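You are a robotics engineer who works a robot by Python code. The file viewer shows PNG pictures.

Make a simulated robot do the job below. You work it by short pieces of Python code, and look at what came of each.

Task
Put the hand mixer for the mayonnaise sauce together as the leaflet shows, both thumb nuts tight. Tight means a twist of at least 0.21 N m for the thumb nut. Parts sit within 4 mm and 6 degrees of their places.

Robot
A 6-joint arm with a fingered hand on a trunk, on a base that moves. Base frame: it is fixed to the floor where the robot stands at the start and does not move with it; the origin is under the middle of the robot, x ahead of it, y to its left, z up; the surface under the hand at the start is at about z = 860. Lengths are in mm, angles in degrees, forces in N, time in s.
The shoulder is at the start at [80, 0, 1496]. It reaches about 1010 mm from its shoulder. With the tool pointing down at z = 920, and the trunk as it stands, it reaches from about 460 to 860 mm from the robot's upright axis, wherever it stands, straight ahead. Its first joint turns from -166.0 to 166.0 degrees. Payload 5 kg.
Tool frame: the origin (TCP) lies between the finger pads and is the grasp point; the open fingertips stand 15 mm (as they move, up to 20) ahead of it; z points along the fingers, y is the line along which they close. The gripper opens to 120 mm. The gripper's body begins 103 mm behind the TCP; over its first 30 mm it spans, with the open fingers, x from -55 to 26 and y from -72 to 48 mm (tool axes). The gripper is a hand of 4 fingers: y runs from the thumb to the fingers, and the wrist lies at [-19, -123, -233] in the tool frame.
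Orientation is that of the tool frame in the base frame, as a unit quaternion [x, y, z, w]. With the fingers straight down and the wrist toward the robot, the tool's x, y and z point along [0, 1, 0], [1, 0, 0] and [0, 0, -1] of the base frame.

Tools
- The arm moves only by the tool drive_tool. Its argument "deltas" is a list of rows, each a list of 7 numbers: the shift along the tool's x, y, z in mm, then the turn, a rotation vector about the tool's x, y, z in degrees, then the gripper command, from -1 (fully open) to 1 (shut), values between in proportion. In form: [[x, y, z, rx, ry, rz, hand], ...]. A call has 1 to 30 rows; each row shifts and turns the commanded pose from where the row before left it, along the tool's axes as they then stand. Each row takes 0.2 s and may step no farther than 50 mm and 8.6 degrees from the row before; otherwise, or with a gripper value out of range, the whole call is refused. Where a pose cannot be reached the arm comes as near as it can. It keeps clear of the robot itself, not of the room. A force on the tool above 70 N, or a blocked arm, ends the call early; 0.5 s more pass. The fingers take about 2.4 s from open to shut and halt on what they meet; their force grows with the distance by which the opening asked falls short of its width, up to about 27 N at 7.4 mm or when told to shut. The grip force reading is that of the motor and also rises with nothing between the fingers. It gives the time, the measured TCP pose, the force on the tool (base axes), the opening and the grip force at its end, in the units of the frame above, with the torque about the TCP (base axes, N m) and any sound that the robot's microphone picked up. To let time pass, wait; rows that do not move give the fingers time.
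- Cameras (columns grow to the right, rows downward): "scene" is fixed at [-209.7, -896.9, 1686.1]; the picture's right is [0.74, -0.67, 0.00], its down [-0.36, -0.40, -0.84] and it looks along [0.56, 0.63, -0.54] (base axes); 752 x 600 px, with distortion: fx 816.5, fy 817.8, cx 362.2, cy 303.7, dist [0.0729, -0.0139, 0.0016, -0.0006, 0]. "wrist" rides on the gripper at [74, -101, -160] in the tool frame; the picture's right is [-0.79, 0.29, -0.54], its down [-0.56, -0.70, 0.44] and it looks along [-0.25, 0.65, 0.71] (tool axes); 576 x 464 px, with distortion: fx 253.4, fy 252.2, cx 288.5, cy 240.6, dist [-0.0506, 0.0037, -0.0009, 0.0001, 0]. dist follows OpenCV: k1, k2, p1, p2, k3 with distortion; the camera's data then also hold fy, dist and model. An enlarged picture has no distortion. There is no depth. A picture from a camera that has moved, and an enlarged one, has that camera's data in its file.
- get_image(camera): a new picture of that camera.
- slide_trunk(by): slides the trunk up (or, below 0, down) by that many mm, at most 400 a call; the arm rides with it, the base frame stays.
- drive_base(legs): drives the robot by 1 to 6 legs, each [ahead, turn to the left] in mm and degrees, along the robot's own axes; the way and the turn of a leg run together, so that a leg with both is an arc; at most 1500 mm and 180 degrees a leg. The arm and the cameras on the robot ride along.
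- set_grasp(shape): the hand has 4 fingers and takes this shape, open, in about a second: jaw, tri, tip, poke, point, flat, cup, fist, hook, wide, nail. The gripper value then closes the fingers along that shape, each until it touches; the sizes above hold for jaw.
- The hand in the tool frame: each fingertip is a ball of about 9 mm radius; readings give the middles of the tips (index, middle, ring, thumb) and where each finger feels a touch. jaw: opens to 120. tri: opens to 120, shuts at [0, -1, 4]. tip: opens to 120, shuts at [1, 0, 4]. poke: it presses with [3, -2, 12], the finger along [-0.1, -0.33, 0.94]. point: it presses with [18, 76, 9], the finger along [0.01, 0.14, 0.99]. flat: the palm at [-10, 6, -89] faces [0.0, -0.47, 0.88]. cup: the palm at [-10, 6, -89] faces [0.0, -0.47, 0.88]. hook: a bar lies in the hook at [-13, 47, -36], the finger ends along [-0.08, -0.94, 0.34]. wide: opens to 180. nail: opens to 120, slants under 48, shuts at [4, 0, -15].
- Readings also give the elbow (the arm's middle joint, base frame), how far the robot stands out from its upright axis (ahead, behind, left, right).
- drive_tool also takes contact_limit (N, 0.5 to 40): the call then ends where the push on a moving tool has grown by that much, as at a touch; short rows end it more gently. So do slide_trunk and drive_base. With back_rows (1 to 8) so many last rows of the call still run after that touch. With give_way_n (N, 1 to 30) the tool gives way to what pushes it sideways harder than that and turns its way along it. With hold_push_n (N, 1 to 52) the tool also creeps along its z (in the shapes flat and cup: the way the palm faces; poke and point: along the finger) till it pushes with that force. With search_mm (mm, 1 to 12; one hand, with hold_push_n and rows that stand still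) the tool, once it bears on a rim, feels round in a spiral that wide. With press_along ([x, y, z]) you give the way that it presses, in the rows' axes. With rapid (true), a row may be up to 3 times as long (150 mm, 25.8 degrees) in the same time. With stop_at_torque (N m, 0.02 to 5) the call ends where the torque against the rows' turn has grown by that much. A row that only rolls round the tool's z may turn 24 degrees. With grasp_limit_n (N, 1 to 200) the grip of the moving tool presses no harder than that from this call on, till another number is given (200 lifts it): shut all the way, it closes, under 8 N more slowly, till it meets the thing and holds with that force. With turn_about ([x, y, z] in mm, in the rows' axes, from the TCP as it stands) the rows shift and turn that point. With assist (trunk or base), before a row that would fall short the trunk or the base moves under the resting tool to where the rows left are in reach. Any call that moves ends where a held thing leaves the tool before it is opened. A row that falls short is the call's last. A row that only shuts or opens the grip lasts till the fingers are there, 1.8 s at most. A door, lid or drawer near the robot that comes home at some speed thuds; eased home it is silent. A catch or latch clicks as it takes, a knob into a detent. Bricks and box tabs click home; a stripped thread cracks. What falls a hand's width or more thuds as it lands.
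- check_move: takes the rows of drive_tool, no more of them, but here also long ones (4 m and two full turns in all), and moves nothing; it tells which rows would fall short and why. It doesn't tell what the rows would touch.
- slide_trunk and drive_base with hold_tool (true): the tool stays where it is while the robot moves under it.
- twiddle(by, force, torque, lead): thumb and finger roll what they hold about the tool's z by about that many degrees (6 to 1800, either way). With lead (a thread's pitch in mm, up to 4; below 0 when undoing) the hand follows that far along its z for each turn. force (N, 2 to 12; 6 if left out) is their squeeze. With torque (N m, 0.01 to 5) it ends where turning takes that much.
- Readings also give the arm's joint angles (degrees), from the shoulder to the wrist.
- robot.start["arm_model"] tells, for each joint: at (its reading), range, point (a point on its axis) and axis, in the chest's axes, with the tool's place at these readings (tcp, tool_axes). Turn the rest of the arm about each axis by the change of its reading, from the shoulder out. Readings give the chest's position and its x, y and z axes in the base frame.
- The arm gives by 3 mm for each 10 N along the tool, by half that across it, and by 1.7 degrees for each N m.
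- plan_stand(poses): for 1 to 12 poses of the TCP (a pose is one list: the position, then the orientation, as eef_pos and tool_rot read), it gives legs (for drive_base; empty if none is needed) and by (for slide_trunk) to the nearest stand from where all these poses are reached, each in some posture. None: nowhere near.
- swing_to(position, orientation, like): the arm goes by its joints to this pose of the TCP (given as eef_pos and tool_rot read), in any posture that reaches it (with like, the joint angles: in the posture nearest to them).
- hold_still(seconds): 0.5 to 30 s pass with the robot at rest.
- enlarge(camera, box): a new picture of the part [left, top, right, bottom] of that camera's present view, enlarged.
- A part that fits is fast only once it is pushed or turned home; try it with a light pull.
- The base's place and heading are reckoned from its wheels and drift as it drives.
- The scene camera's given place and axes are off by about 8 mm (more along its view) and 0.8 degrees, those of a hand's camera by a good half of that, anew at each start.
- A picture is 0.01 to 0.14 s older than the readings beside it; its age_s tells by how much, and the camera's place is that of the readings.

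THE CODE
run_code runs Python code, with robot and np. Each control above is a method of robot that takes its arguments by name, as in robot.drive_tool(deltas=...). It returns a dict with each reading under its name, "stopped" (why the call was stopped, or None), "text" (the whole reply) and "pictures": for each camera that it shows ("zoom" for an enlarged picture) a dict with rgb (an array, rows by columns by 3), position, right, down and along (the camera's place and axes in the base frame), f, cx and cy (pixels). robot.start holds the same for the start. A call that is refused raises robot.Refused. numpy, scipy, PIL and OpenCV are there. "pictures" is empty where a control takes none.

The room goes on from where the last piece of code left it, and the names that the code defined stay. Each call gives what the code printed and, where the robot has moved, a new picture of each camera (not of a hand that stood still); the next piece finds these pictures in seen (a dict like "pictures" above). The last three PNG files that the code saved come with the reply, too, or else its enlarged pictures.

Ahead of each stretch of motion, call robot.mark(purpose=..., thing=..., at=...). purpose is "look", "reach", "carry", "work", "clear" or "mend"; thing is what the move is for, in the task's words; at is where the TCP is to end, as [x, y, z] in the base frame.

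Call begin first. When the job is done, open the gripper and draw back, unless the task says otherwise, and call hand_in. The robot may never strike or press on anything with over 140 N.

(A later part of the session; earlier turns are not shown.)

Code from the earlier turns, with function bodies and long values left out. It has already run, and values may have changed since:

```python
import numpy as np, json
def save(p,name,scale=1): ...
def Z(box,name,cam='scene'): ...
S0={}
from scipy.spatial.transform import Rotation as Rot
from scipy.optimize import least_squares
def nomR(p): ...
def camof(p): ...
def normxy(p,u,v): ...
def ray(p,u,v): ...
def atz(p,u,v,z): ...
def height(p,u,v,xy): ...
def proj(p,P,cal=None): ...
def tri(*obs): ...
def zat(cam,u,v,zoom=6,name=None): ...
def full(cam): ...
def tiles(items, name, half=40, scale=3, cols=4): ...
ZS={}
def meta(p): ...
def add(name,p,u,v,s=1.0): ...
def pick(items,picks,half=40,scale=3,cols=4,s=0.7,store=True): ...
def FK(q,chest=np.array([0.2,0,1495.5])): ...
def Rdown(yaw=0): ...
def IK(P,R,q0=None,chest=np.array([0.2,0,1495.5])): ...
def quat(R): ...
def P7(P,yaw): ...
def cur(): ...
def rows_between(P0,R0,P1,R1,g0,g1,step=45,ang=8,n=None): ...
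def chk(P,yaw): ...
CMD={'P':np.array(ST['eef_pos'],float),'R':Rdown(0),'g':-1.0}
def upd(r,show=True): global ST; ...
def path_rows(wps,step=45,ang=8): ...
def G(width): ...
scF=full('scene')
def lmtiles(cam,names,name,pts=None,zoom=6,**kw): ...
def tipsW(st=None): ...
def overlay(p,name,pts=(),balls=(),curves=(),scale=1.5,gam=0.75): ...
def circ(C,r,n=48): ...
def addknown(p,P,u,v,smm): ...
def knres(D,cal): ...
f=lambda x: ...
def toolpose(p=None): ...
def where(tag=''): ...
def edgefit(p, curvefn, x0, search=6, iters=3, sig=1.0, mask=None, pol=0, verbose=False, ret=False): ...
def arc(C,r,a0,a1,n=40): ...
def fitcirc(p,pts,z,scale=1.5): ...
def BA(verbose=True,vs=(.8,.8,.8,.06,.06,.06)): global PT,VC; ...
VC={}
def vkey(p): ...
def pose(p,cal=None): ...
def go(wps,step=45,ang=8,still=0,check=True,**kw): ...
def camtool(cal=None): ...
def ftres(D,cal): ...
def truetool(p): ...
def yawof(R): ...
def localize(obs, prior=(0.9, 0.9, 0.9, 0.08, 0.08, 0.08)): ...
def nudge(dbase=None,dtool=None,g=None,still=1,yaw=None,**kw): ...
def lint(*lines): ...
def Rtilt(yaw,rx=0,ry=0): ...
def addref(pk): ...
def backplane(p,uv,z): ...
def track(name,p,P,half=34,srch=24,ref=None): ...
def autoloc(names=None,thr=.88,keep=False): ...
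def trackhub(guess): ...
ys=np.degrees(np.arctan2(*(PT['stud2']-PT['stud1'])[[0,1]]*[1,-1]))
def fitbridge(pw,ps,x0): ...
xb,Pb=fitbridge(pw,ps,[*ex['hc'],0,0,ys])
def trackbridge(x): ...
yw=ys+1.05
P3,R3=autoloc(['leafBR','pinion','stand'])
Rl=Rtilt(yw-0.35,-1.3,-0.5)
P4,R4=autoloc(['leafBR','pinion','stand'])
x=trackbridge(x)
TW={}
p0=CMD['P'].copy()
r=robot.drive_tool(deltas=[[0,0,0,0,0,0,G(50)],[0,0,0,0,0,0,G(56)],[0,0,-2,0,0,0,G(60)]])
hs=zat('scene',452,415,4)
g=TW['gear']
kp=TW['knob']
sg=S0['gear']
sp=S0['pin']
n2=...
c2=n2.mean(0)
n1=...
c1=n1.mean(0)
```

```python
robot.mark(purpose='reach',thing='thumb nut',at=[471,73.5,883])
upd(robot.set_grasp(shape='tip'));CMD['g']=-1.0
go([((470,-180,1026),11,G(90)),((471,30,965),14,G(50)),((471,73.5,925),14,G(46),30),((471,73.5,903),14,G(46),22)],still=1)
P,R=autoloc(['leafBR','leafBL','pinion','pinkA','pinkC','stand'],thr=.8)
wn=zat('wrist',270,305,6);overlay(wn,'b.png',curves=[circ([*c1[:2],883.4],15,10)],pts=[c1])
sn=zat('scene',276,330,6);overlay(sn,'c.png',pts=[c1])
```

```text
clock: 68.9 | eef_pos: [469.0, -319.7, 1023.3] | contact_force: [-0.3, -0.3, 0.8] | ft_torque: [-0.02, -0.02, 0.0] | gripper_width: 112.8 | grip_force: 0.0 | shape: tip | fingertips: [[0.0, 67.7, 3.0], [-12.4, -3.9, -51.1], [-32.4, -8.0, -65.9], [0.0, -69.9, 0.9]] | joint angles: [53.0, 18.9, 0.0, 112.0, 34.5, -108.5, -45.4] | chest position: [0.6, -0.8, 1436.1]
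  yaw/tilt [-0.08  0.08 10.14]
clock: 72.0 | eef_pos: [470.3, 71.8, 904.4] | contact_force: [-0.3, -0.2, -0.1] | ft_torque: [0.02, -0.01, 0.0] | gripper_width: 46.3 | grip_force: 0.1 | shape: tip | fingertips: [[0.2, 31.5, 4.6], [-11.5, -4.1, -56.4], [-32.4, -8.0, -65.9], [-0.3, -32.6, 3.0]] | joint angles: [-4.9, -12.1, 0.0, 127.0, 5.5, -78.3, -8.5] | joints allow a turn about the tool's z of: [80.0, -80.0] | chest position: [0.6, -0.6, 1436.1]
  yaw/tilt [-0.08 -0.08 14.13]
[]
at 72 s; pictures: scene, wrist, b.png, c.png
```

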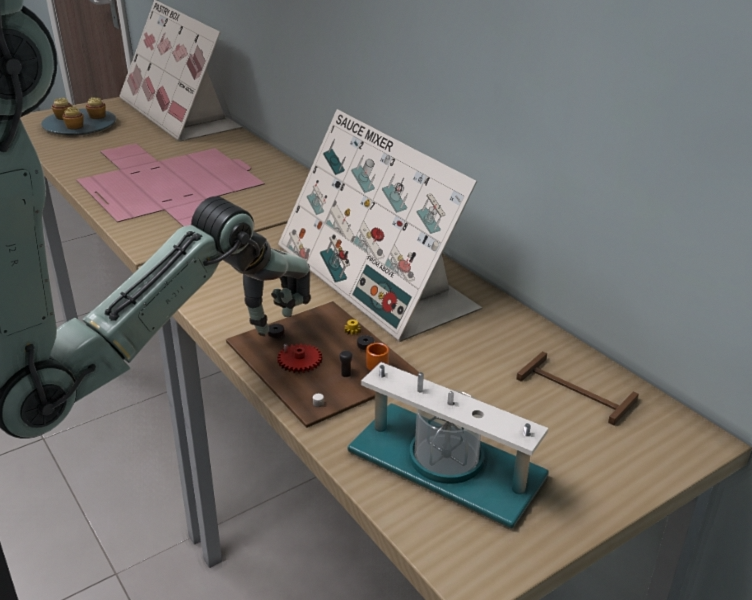

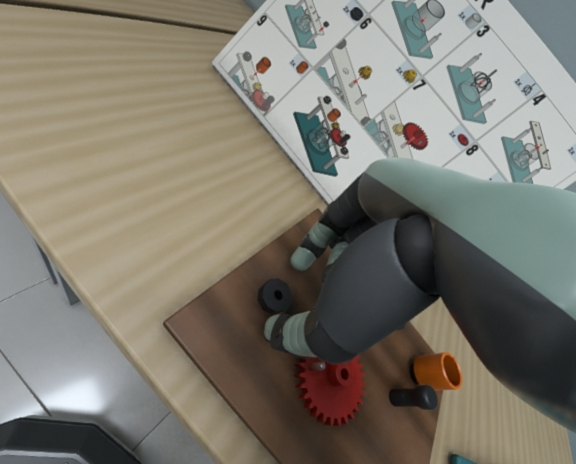

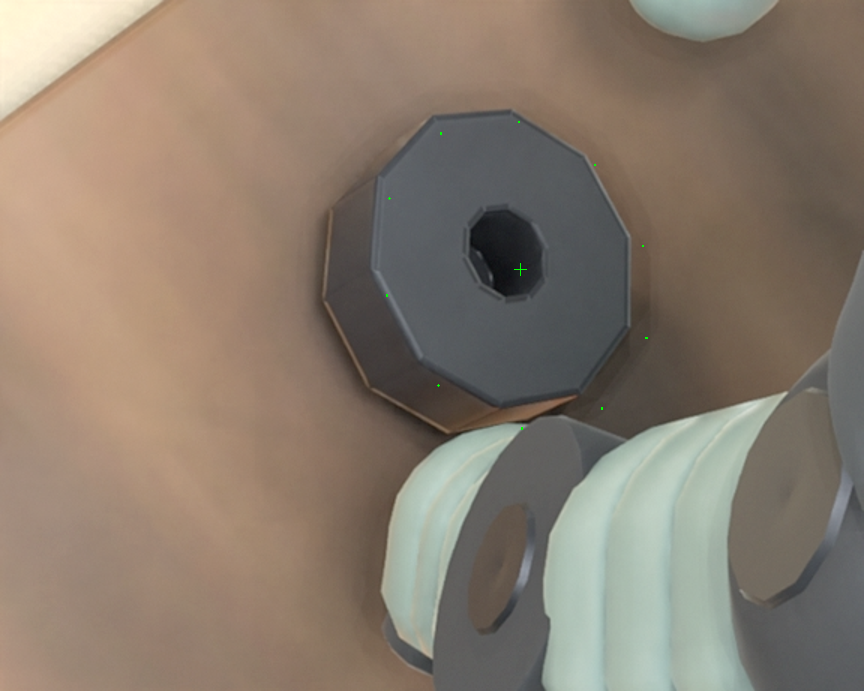

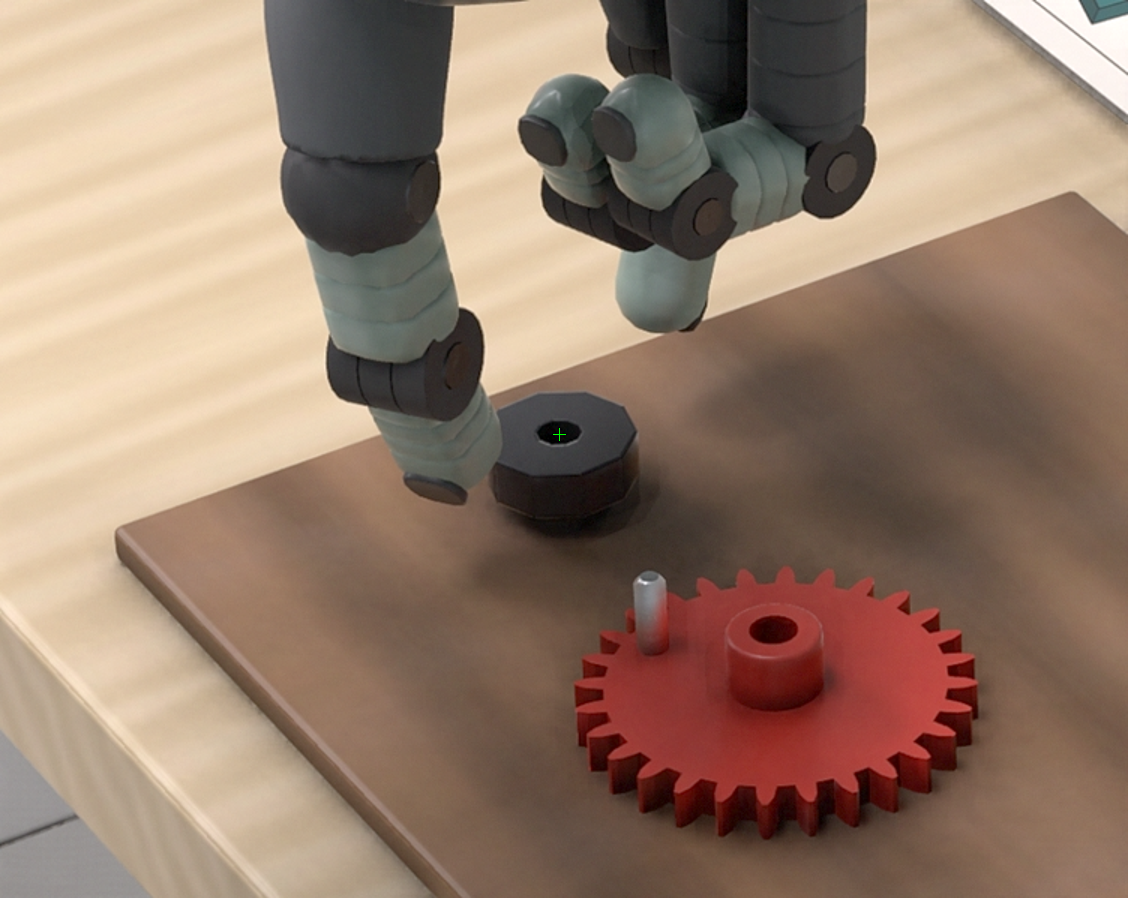

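```python
ex=dict(nut1=c1,gear=[458.8,-9,887.5],crank=atz(sn,f(650),f(577),893),knob=[487.6,-92.4,912.7],funnel=[538.2,-112.3,906.7],matA=atz(sn,f(117),f(528),866))
iw=lmtiles('wrist',['leafBL','nut1','gear','crank','knob','matA'],'a.png',ex,half=60,scale=2)
wf=zat('wrist',428,385,6);overlay(wf,'b.png')
wg=zat('wrist',332,388,5.5);overlay(wg,'c.png')
```

```text
at 72 s; pictures: a.png, b.png, c.png
```

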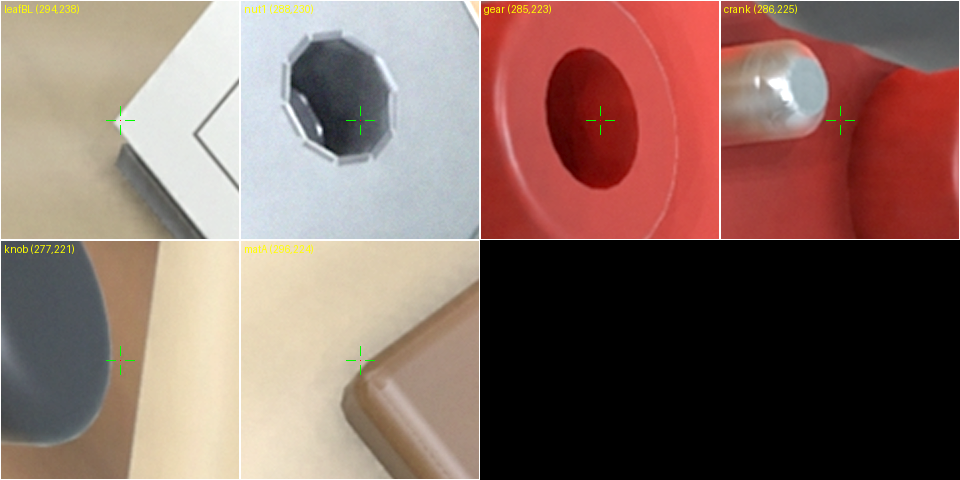

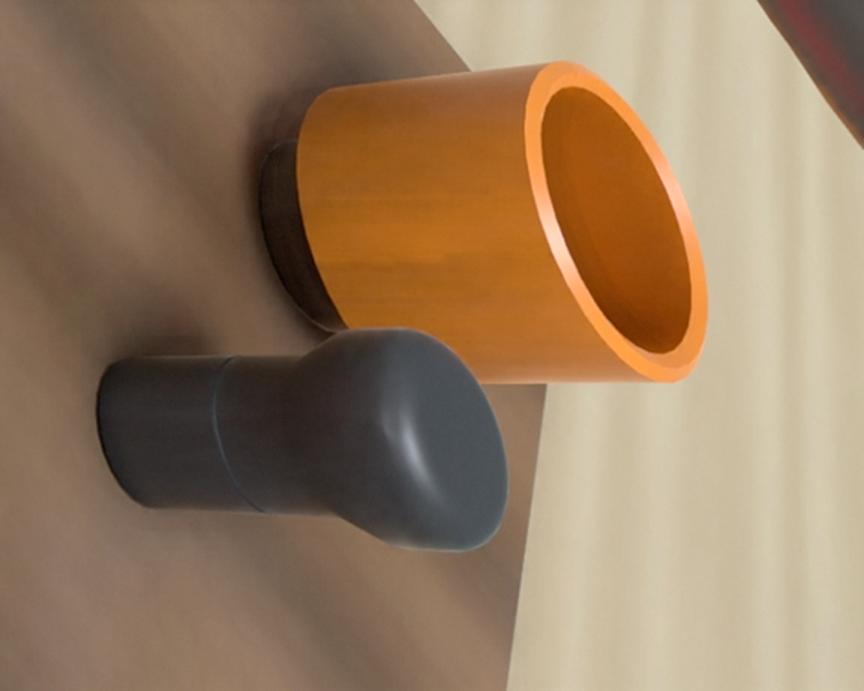

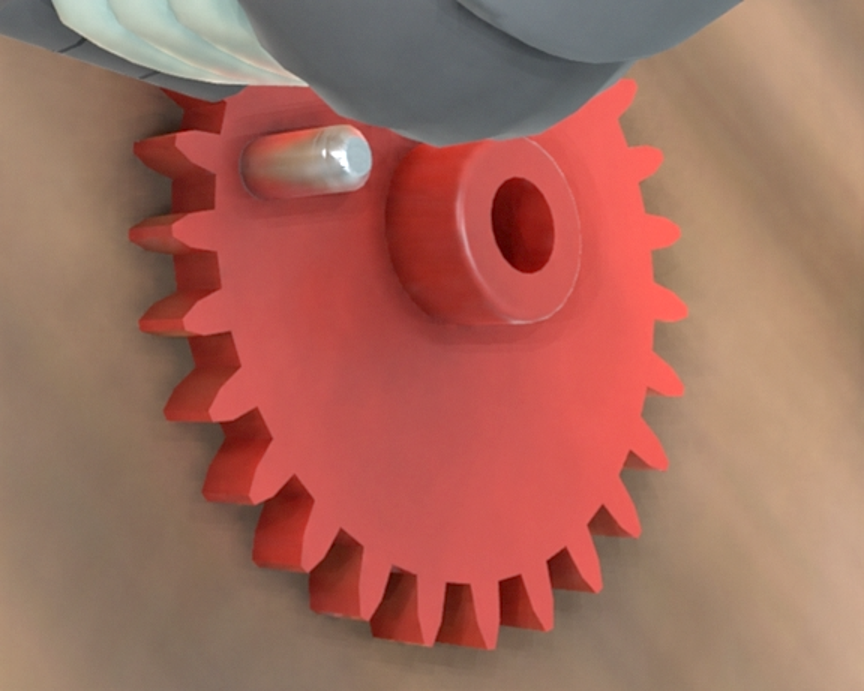

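```python
pk=pick(iw,dict(leafBL=(113,122),nut1=(339,98),gear=(592,118),crank=(809,88)),half=60,scale=2);addref(pk)
add('crank',sn,f(650),f(577),0.8)
add('funnel',wf,f(617),f(220),1.5);add('funnel',sp,479,307,1.5);addref({'funnel':(wf,f(617),f(220))})
add('knob',wf,f(462),f(440),2.5);add('knob',sp,218,339,2.5);addref({'knob':(wf,f(462),f(440))})
for k in('h1','hc','hf','h2','k1','k2','k3','k4','axle','bkpin','beatop'): pass
BA(False);print({k:PT[k] for k in('nut1','nut2','gear','crank','knob','funnel','pinion','stud1','stud2')})
P,R=truetool(wn);print(P,yawof(R),P-CMD['P'],'nut in tool',R.T@(PT['nut1']-P))
c=PT['nut1']
def deca(c,r=15,a0=32,n=10): th=np.radians(a0+np.arange(n)*360/n);return np.array(c,float)+r*np.c_[np.cos(th),np.sin(th),0*th]
print(height(wn,f(325),f(300),atz(wn,f(372),f(270),c[2])))
overlay(wn,'b.png',pts=list(deca(c))+list(deca(c-[0,0,10])))
overlay(sn,'c.png',curves=[deca(c),deca(c-[0,0,10]),circ([c[0],c[1],866],9)],pts=[c])
```

```text
scene [ 5.23  0.79 13.81 -0.2   0.1  -0.22] [1.49 1.42 1.44 0.06 0.06 0.05]
wrist [-3.27  3.49  3.26 -0.07 -0.26  0.09] [0.39 0.41 0.66 0.06 0.06 0.05]
(355.9, 120.2, 1063.4) [ 0.49  0.02 -0.23  0.    0.03  0.02]
(366.2, -263.4, 1245.9) [ 0.42 -0.33  0.    0.02  0.03 -0.08]
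(371.6, -261.5, 1102.0) [ 0.42  0.48 -0.06 -0.04  0.    0.05]
(371.9, -266.4, 1144.4) [ 0.04 -0.02 -0.24  0.   -0.03  0.01]
(408.5, 238.9, 1172.1) [-0.54 -0.79  0.67  0.02 -0.   -0.06]
(412.6, 238.7, 1127.6) [-0.24  0.34 -0.39 -0.02 -0.01  0.04]
(446.4, 457.3, 1179.1) [ 0.11 -0.11  0.02  0.01  0.   -0.03]
(576.0, 304.4, 1317.3) [-0.54  0.04  0.45  0.01 -0.    0.03]
(638.7, -294.4, 1170.7) [-0.39  0.02 -0.31  0.02 -0.03  0.01]
{'nut1': array([472.06,  75.02, 882.73]), 'nut2': array([564.37, -55.06, 883.17]), 'gear': array([458.71,  -8.92, 887.64]), 'crank': array([448.64,  14.77, 891.63]), 'knob': array([490.38, -89.37, 909.41]), 'funnel': array([ 535.52, -115.21,  909.48]), 'pinion': array([580.33,  -3.72, 886.17]), 'stud1': array([ 439.17, -226.91,  987.06]), 'stud2': array([ 493.87, -440.08,  987.02])}
[471.55  72.85 903.8 ] [-0.1  -0.2  13.97] [ 0.55 -0.65  0.8 ] nut in tool [ 2.03  0.94 21.08]
[460.55  84.19 873.04]
at 72 s; pictures: b.png, c.png
```

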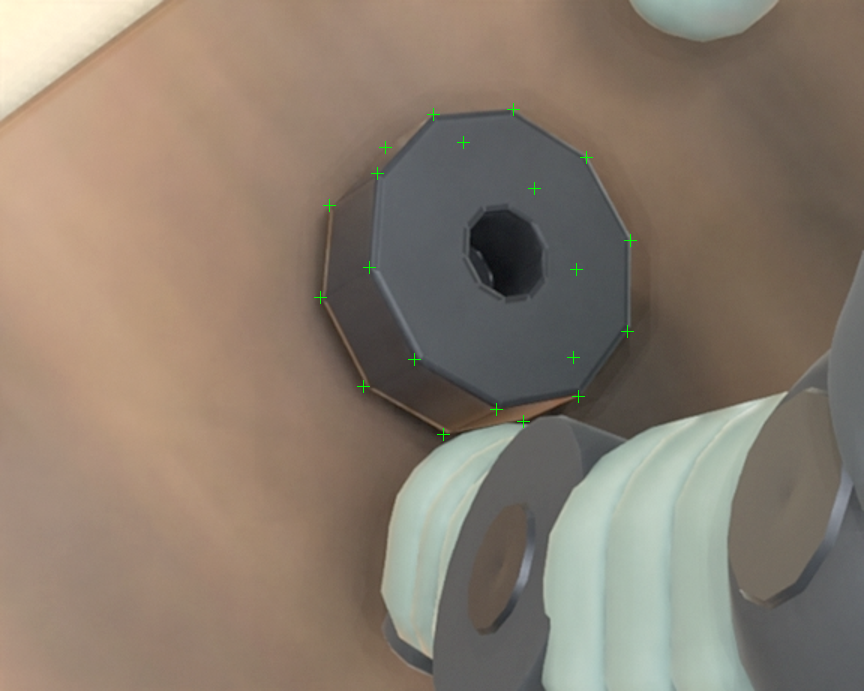

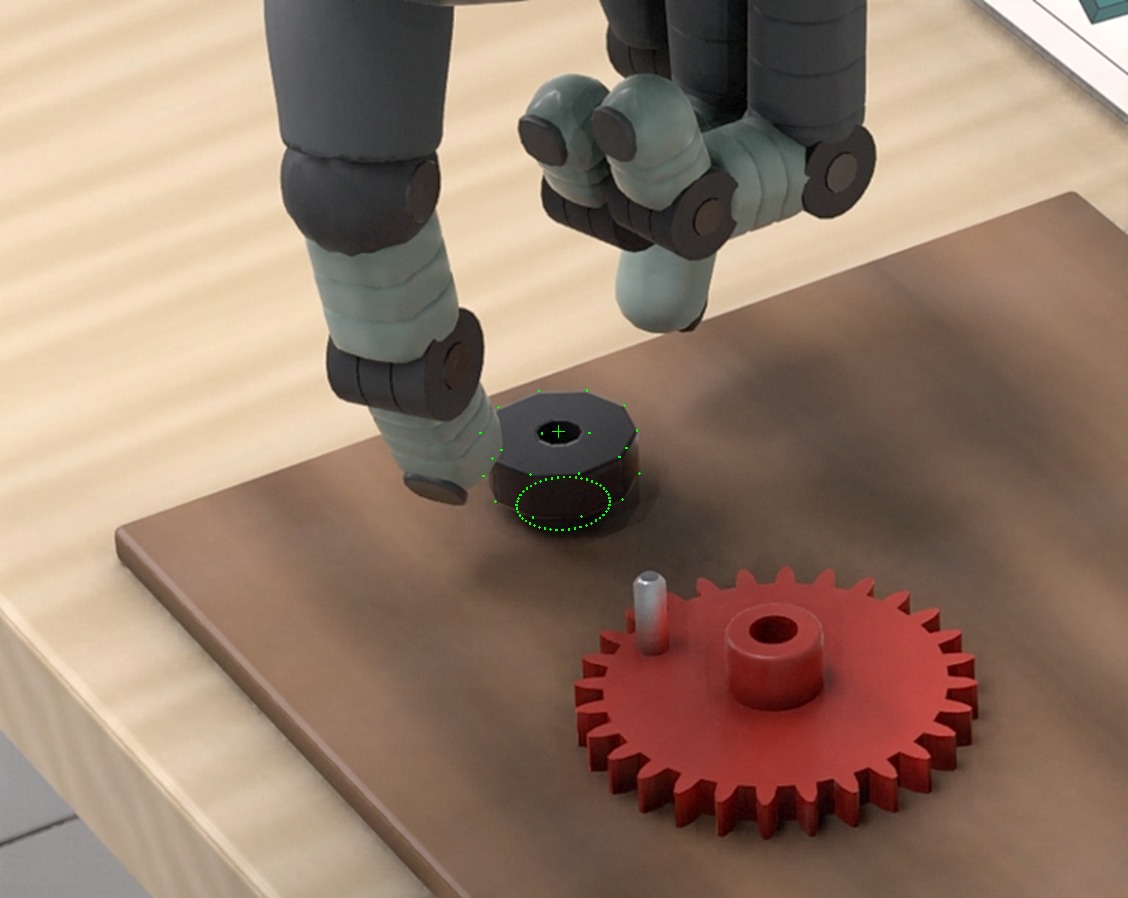

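```python
nudge(dtool=[1.8,1.4,22],g=G(38))
P,R=autoloc(['leafBL','nut1','gear','crank','funnel','knob'],thr=.8);nt=R.T@(PT['nut1']-P);print('nut in tool',nt)
if abs(nt[0]-.3)<1.2 and abs(nt[2]+1.1)<1.5:
    r=robot.drive_tool(deltas=[[0,0,0,0,0,0,1.0]],grasp_limit_n=7);upd(r);CMD['g']=1.0
wn=zat('wrist',285,292,6);overlay(wn,'b.png',pts=list(deca(c)))
sn=zat('scene',276,330,6);overlay(sn,'c.png',curves=[deca(c),deca(c-[0,0,10])],pts=[c])
```

```text
clock: 73.0 | eef_pos: [472.7, 75.1, 883.2] | contact_force: [0.2, 0.0, 2.1] | ft_torque: [0.0, 0.06, 0.0] | gripper_width: 38.6 | grip_force: 8.1 | shape: tip | fingertips: [[0.6, 24.8, 4.0], [-11.2, -4.4, -56.9], [-32.4, -8.0, -65.9], [-0.5, -26.4, 2.8]] | touch: [-, -, -, [4.7, -29.1, 14.1]] | joint angles: [-5.5, -12.7, 0.0, 123.7, 5.3, -74.4, -8.4] | joints allow a turn about the tool's z of: [90.0, -80.0] | chest position: [0.5, -0.7, 1436.1]
  yaw/tilt [-0.08 -0.08 14.13]
[('leafBL', 1.0), ('nut1', 0.97), ('gear', 0.99), ('crank', 0.94), ('funnel', 0.99), ('knob', 0.85)]
loc [-1.1  -0.58  1.14  0.03  0.01  0.13] res [ 0.9 -0.4 -1.8  3.7 -0.4 -1.7  0.8 -1.4 -1.3 -0.7  1.8  2.6]
TRUE [473.47  75.63 882.12] [-0.07 -0.16 13.98] minus cmd [1.54 0.05 1.12]
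nut in tool [-0.25 -1.52 -0.61]
clock: 73.7 | eef_pos: [472.6, 75.1, 883.2] | contact_force: [0.8, 0.5, 2.5] | mean force: [-0.15, 0.28, 2.4] | ft_torque: [0.0, -0.03, -0.03] | gripper_width: 32.9 | grip_force: 6.6 | shape: tip | fingertips: [[1.4, 24.1, 3.9], [-11.1, -4.3, -65.2], [-32.9, -7.1, -74.3], [0.1, -23.6, 3.8]] | touch: [[0.8, 19.0, 6.9], -, -, [0.4, -19.1, 8.0]] | joint angles: [-5.5, -12.7, 0.0, 123.7, 5.3, -74.3, -8.4] | joints allow a turn about the tool's z of: [90.0, -80.0] | chest position: [0.4, -0.7, 1436.1]
  yaw/tilt [-0.08 -0.24 14.13]
at 74 s; pictures: scene, wrist, b.png, c.png
```

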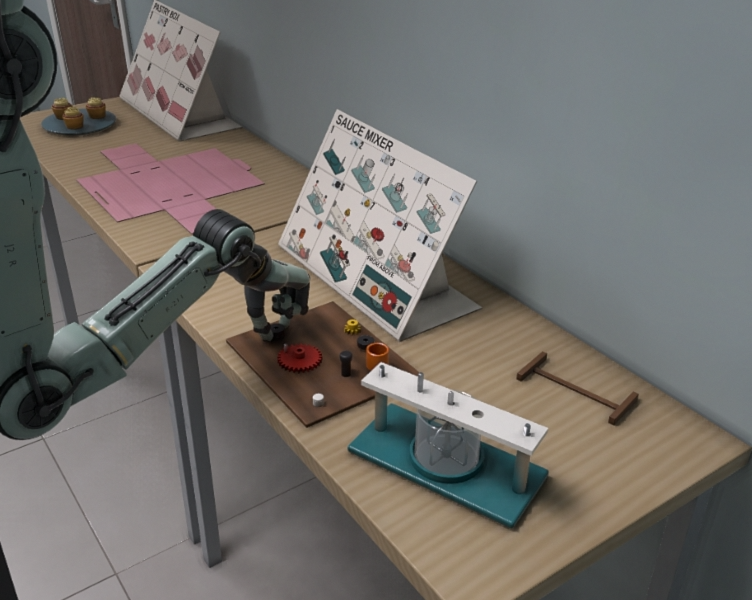

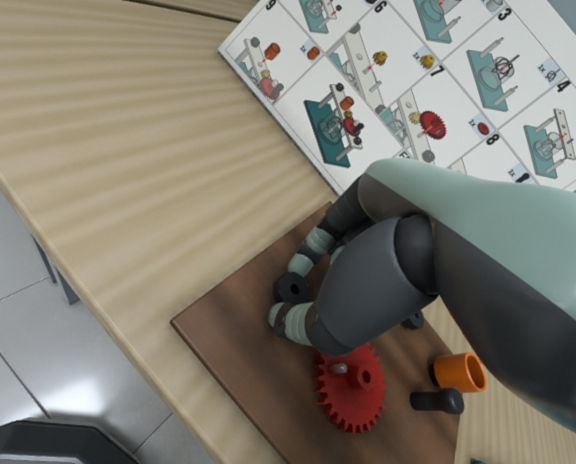

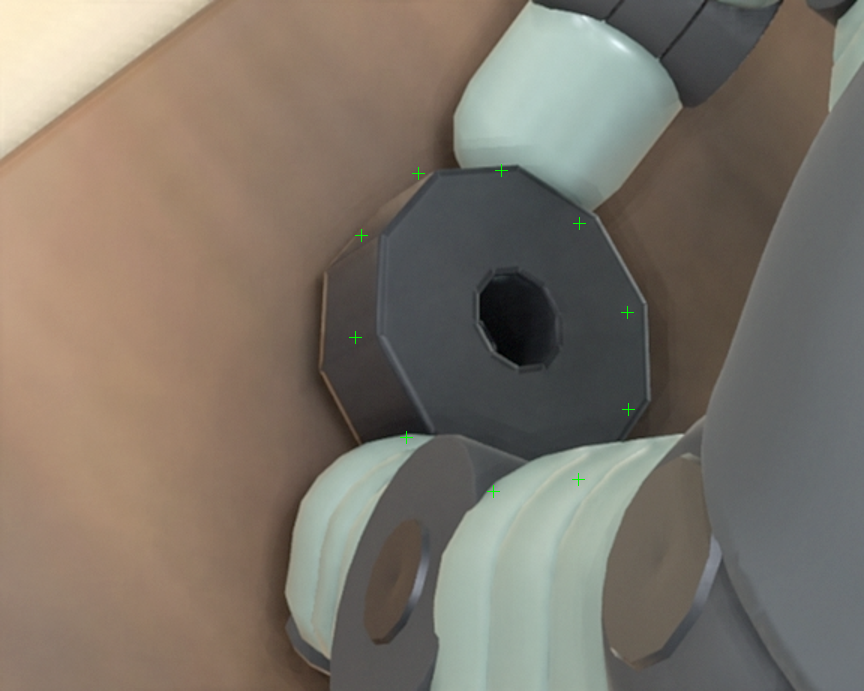

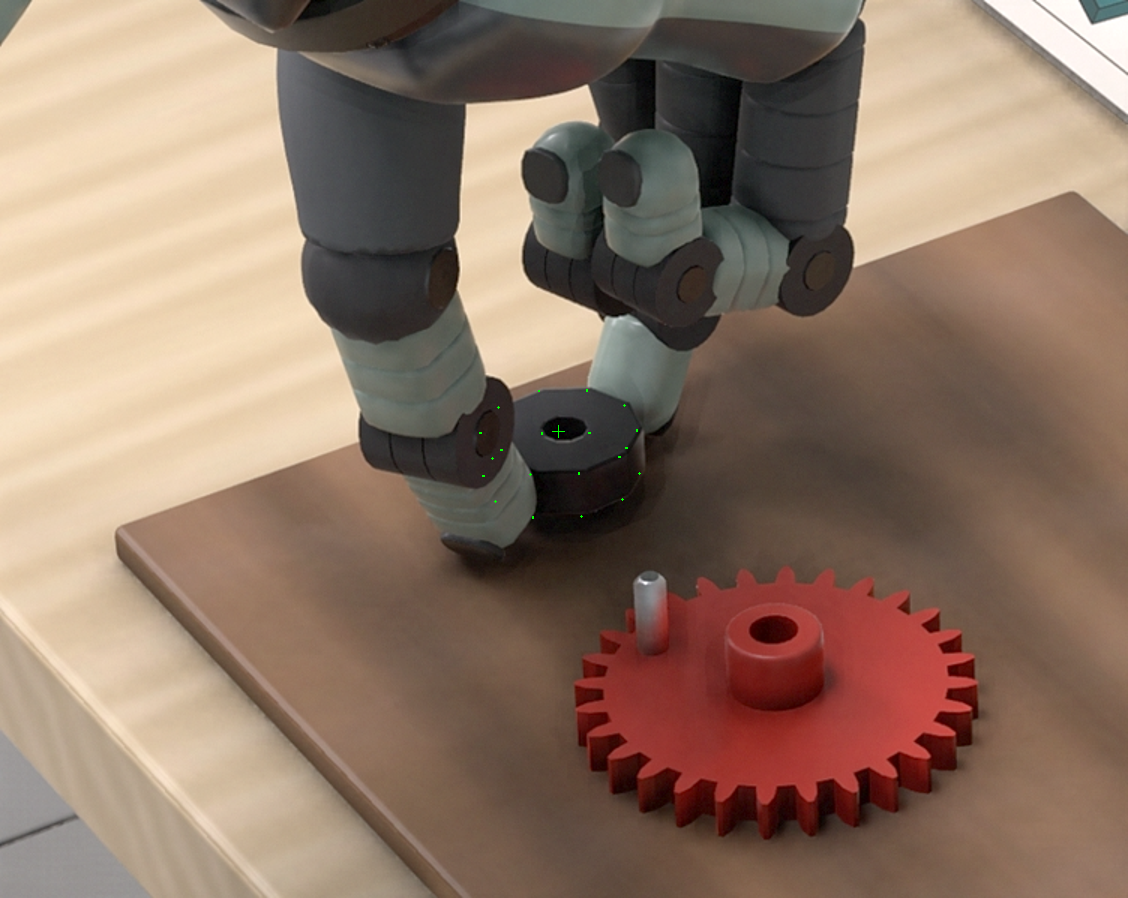

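```python
robot.mark(purpose='carry',thing='thumb nut',at=[439,-227,1000])
p0=CMD['P'].copy();s1=PT['stud1']
go([(p0+[0,0,16],None,None,8),(p0+[-2,-10,60],14,None,24),((455,-90,1010),12,None,38),((441,-205,1020),10,None,34),((438,-226,1016),10,None,12),((438,-226,1008),10,None,5)],still=1)
P,R=autoloc(['leafBR','stand','pinion','nut2','gear','funnel','stud2'],thr=.8)
wn=zat('wrist',285,295,6);overlay(wn,'b.png',pts=[s1])
sn=zat('scene',383,362,6);overlay(sn,'c.png',pts=[s1])
```

```text
clock: 77.5 | eef_pos: [439.2, -226.4, 1009.4] | contact_force: [-0.1, -0.9, -0.9] | ft_torque: [-0.01, -0.01, 0.01] | gripper_width: 24.5 | grip_force: 2.9 | shape: tip | fingertips: [[0.7, 21.7, 5.1], [-10.0, -3.7, -63.8], [-33.7, -6.0, -73.3], [0.2, -22.4, 4.7]] | touch: [[-1.1, 16.6, 4.5], -, -, [-2.2, -13.4, 4.3]] | joint angles: [48.0, 7.0, 0.0, 126.6, 32.7, -108.9, -40.6] | joints allow a turn about the tool's z of: [100.0, -10.0] | chest position: [0.6, -0.6, 1436.1]
  yaw/tilt [-0.08  0.08 10.3 ]
[('leafBR', 0.88), ('stand', 0.99), ('pinion', 0.97), ('gear', 0.9)]
loc [-0.15 -0.46  0.76 -0.01  0.03  0.04] res [-2.6 -3.5  0.5  0.3  2.3  1.9 -0.4 -0.1]
TRUE [ 438.64 -226.82 1009.72] [ 0.04  0.06 10.22] minus cmd [ 0.64 -0.82  1.72]
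at 77 s; pictures: scene, wrist, b.png, c.png
```

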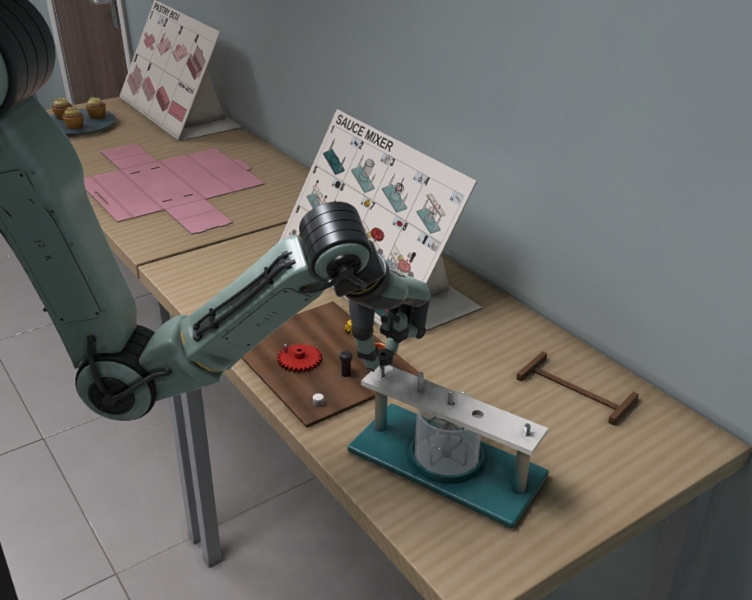

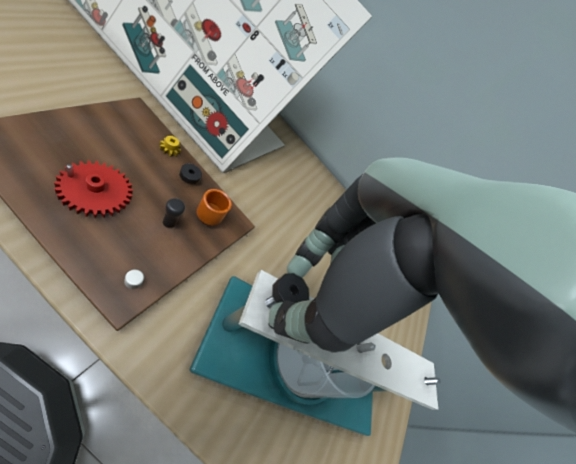

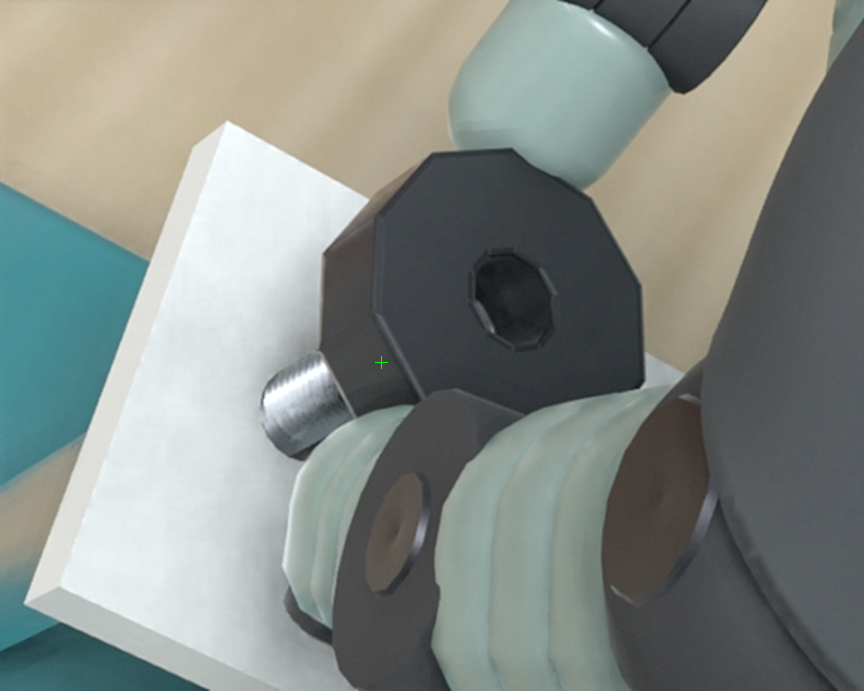

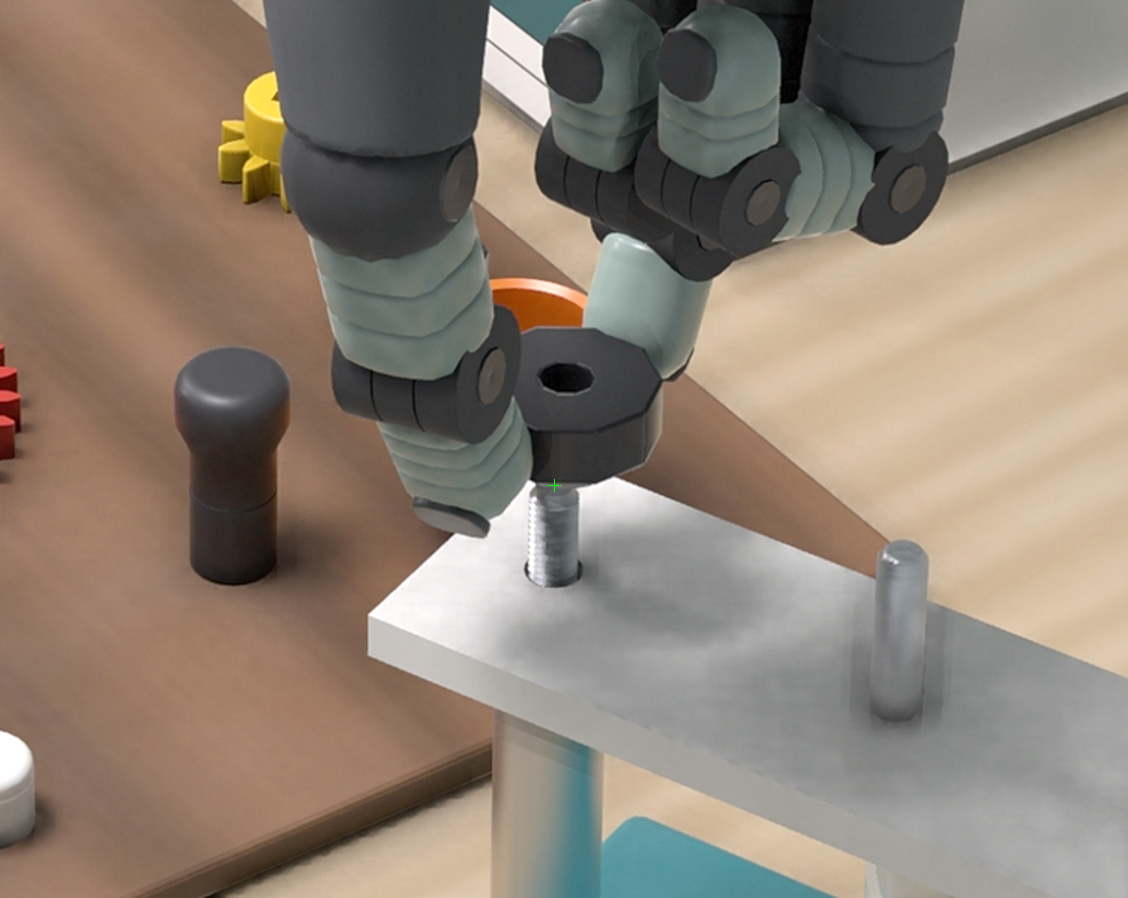

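```python
xbr=np.array([466.9,-334,971.5,0,0,14.8])
ex={('B'+k):Pb(xbr,k) for k in('k1','k2','k3','k4','hf','axle')};ex['cap']=atz(scF,319,397,882);ex['shaft']=[466.3,-333.3,990.7]
iw=lmtiles('wrist',['leafBR','stand','pinion','nut2','gear','crank','stud2','Bk1','Bk2','Bk3','Bk4','Bhf','shaft','cap'],'a.png',ex,half=50,scale=2,cols=5)
isn=lmtiles('scene',['Bk1','Bk3','Bk4','Bhf','Baxle','shaft','cap','stud2'],'b.png',ex,half=50,scale=2,cols=5)
```

```text
at 77 s; pictures: a.png, b.png
```

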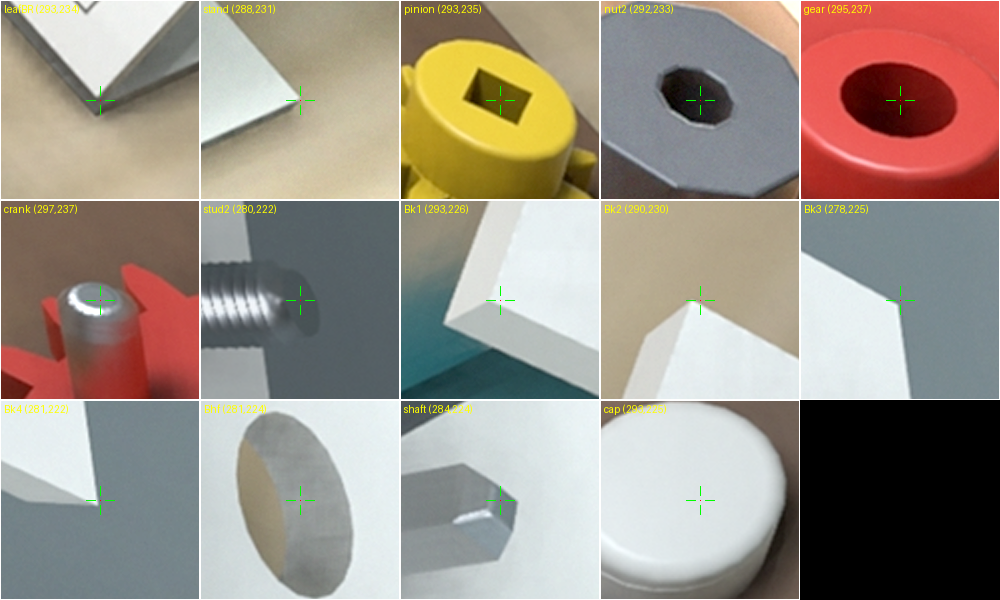

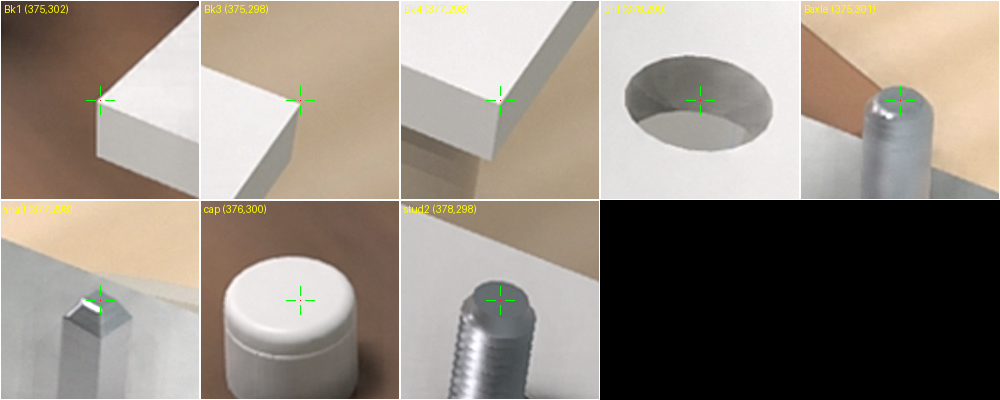

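```python
pk=pick(iw,dict(leafBR=(96,97),stand=(301,100),pinion=(497,97),nut2=(695,98),gear=(898,100),crank=(96,298),stud2=(301,303),Bk1=(491,301),Bk2=(692,300),Bk3=(899,304),Bk4=(97,505),Bhf=(295,505),shaft=(502,507)),half=50,scale=2,cols=5);addref(pk)
pc=pick(iw,dict(cap=(686,485)),half=50,scale=2,cols=5,s=2.);addref(pc)
pS=pick(isn,dict(Bk1=(97,101),Bk3=(301,104),Bk4=(501,104),Bhf=(699,103),Baxle=(900,99),shaft=(98,300),stud2=(501,299)),half=50,scale=2,cols=5)
pick(isn,dict(cap=(291,297)),half=50,scale=2,cols=5,s=2.)
add('Bk2',hs,f(138),f(134),1.)
BA(False);print({k:PT[k] for k in('Bk1','Bk2','Bk3','Bk4','Bhf','shaft','cap','stud1','stud2','gear','crank')})
P,R=truetool(wn);print(P,yawof(R),P-CMD['P'])
def rotm(x): return (Rot.from_rotvec(np.radians([x[3],x[4],0]))*Rot.from_euler('z',x[5],degrees=True)).as_matrix()
def fitnut(obs,x0):
    # obs: (pic,u,v,kind) kind 'c' = hole centre, 't' = a top corner, 'b' = a lower corner
    V={'c':np.zeros((1,3)),'t':deca([0,0,0],14.85,0),'b':deca([0,0,-9.8],14.85,0)}
    def res(x):
        r=[]
        for p,u,v,k in obs:
            e=proj(p,x[:3]+V[k]@rotm(x).T)-[u,v];r+=list(e[np.argmin((e**2).sum(1))])
        return r
    s=least_squares(res,x0,loss='soft_l1');x=s.x;print('nut',x,'rms',np.sqrt(np.mean(s.fun**2)).round(2))
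    return x
ob=[(wn,f(u),f(v),'t') for u,v in[(432,154),(512,148),(592,195),(641,286),(644,386),(374,313),(377,215)]]+[(wn,f(513),f(299),'c'),(wn,f(323),f(254),'b')]
ob+=[(sn,f(u),f(v),'t') for u,v in[(537,327),(594,328),(645,349),(661,383),(646,414),(603,430),(547,430)]]+[(sn,f(566),f(378),'c')]
xn=fitnut(ob,[*(P+[0,0,.5]),0,0,28]);nb=xn[:3]+rotm(xn)@[0,0,-15];print('bottom',nb,'to stud',PT['stud1']-nb,'top in tool',R.T@(xn[:3]-P))
N=lambda x,z=0:x[:3]+deca([0,0,z],14.85,0)@rotm(x).T
overlay(wn,'b.png',pts=list(N(xn))+list(N(xn,-9.8)),curves=[circ([*PT['stud1'][:2],971.5],4)]);overlay(sn,'c.png',pts=list(N(xn))+list(N(xn,-9.8)))
```

```text
scene [ 5.09  0.94 14.04 -0.19  0.11 -0.21] [1.43 1.37 1.37 0.05 0.05 0.05]
wrist [-3.21  3.49  3.29 -0.08 -0.27  0.1 ] [0.39 0.41 0.65 0.06 0.06 0.05]
(326.4, -173.0, 1170.8) [ 0.16 -0.2   0.98  0.01  0.01  0.01]
(355.9, 120.2, 1063.4) [ 0.64  0.19 -0.55  0.    0.02  0.01]
(366.2, -263.4, 1245.9) [ 0.5  -0.29 -0.2   0.02  0.02 -0.08]
(371.6, -261.5, 1102.0) [ 0.42  0.55 -0.28 -0.05  0.    0.04]
(371.9, -266.4, 1144.4) [ 0.04  0.06 -0.43 -0.   -0.04  0.01]
(408.5, 238.9, 1172.1) [-0.59 -0.85  0.71  0.02  0.01 -0.06]
(412.6, 238.7, 1127.6) [-0.26  0.28 -0.36 -0.02 -0.    0.04]
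(446.4, 457.3, 1179.1) [ 0.05 -0.17  0.05  0.01 -0.   -0.03]
(576.0, 304.4, 1317.3) [-0.68  0.02  0.44  0.01  0.01  0.04]
(638.7, -294.4, 1170.7) [-0.44  0.09 -0.34  0.02 -0.04  0.01]
{'Bk1': array([ 408.76, -216.94,  971.48]), 'Bk2': array([ 459.13, -203.65,  971.26]), 'Bk3': array([ 524.48, -451.34,  971.22]), 'Bk4': array([ 474.21, -464.57,  971.12]), 'Bhf': array([ 476.74, -372.79,  971.19]), 'shaft': array([ 465.64, -333.45,  991.13]), 'cap': array([ 410.25, -117.57,  881.47]), 'stud1': array([ 439.03, -226.91,  987.14]), 'stud2': array([ 493.69, -440.09,  987.13]), 'gear': array([458.54,  -9.21, 887.77]), 'crank': array([448.41,  14.55, 891.85])}
[ 438.81 -227.17 1009.61] [ 0.04  0.07 10.26] [ 0.81 -1.17  1.61]
nut [ 439.93 -228.24 1008.08   -1.24    1.1    28.95] rms 1.67
bottom [ 439.64 -228.57  993.09] to stud [-0.62  1.66 -5.95] top in tool [-1.26  0.92  1.52]
at 77 s; pictures: b.png, c.png
```

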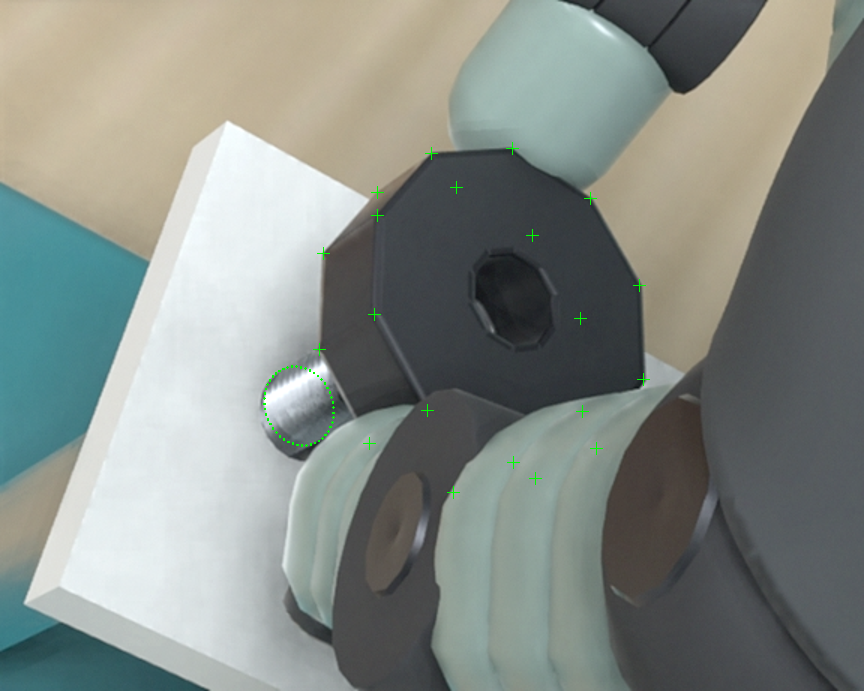

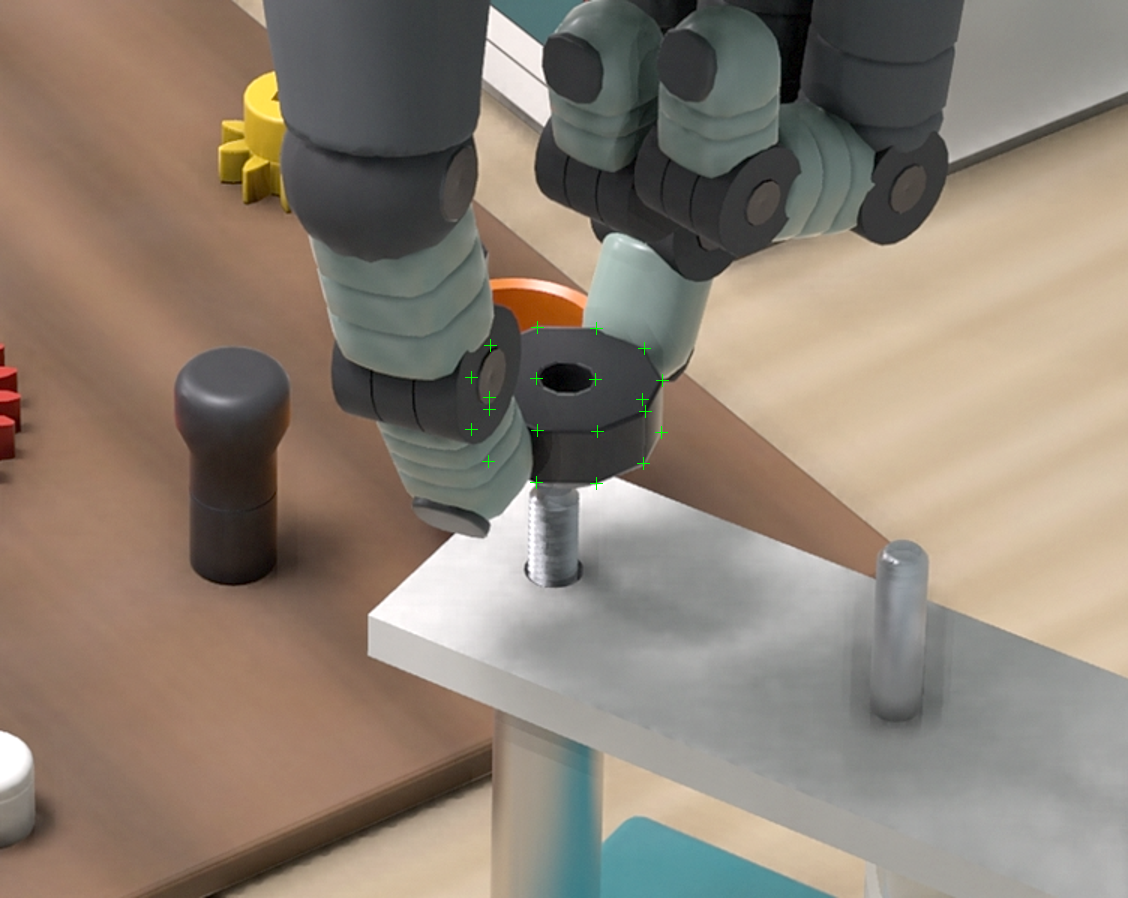

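```python
def mkref(P,*pics): return [(p,*proj(p,P),np.array(P,float)) for p in pics]
def trackpt(refs,guess,half=40,srch=26,zoom=6):
    obs=[];pics=[]
    for pr0,u,v,P0 in refs:
        cam=camof(pr0);F=full(cam);p=zat(cam,*proj(F,guess),zoom)
        pr=dict(pr0);pr['cam']=cam;pr['position']=np.array(pr0['position'])+(guess-P0)
        if cam=='wrist':
            if vkey(pr)==vkey(p): pr['position']=pr['position']+[.1,0,0]
            VC[vkey(pr)]=VC.get(vkey(pr0),np.zeros(6))
        t=track('x',p,guess,half=half,srch=srch,ref=(pr,u,v));obs.append((p,t[0],t[1]));pics.append(p);print(cam,'ncc',round(t[2],2),end='; ')
    Q,e=tri(*obs);print('->',Q,e);return Q,pics
nref=mkref(xn[:3],wn,sn)
nudge(dbase=[-0.6,1.6,-3.5],grasp_limit_n=7)
P2,R2=autoloc(['leafBR','stand','pinion','nut2','gear','stud2','Bk1','Bk2','Bk4','Bk3'])
Q,(wn,sn)=trackpt(nref,xn[:3]+P2-P);nb2=nb+Q-xn[:3];print('to stud',PT['stud1']-nb2)
overlay(sn,'c.png',pts=[Q]);overlay(wn,'b.png',pts=[Q])
```

```text
clock: 77.9 | eef_pos: [438.3, -224.1, 1005.3] | contact_force: [0.2, -0.6, 0.1] | ft_torque: [0.01, -0.02, 0.0] | gripper_width: 24.5 | grip_force: 2.5 | shape: tip | fingertips: [[0.7, 21.7, 5.1], [-10.0, -3.7, -63.8], [-33.7, -6.0, -73.3], [0.2, -22.4, 4.7]] | touch: [[-0.7, 15.8, 4.6], -, -, [-2.0, -14.6, 4.1]] | joint angles: [47.7, 6.5, 0.0, 126.4, 32.4, -108.2, -40.8] | joints allow a turn about the tool's z of: [100.0, -10.0] | chest position: [0.6, -0.6, 1436.1]
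  yaw/tilt [ 0.08  0.24 10.3 ]
[('leafBR', 1.0), ('stand', 1.0), ('pinion', 1.0), ('nut2', 1.0), ('gear', 1.0), ('stud2', 0.99), ('Bk1', 1.0), ('Bk2', 1.0), ('Bk4', 1.0), ('Bk3', 1.0)]
loc [ 1.04  0.15  0.02  0.03 -0.1   0.05] res [ 0.2  0.2 -0.9 -0.2  0.3  0.   0.2 -0.3 -0.4 -0.1  0.7  0.4  0.5 -0.2  0.1  0.2 -0.7 -0.  -0.4 -0. ]
TRUE [ 439.03 -225.07 1005.17] [ 0.07  0.13 10.26] minus cmd [ 1.63 -0.67  0.67]
wrist ncc 0.95; scene ncc 0.99; -> [ 440.03 -226.12 1003.71] [0.07, 0.07]
to stud [-0.72 -0.47 -1.58]
at 78 s; pictures: scene, wrist, c.png, b.png
```

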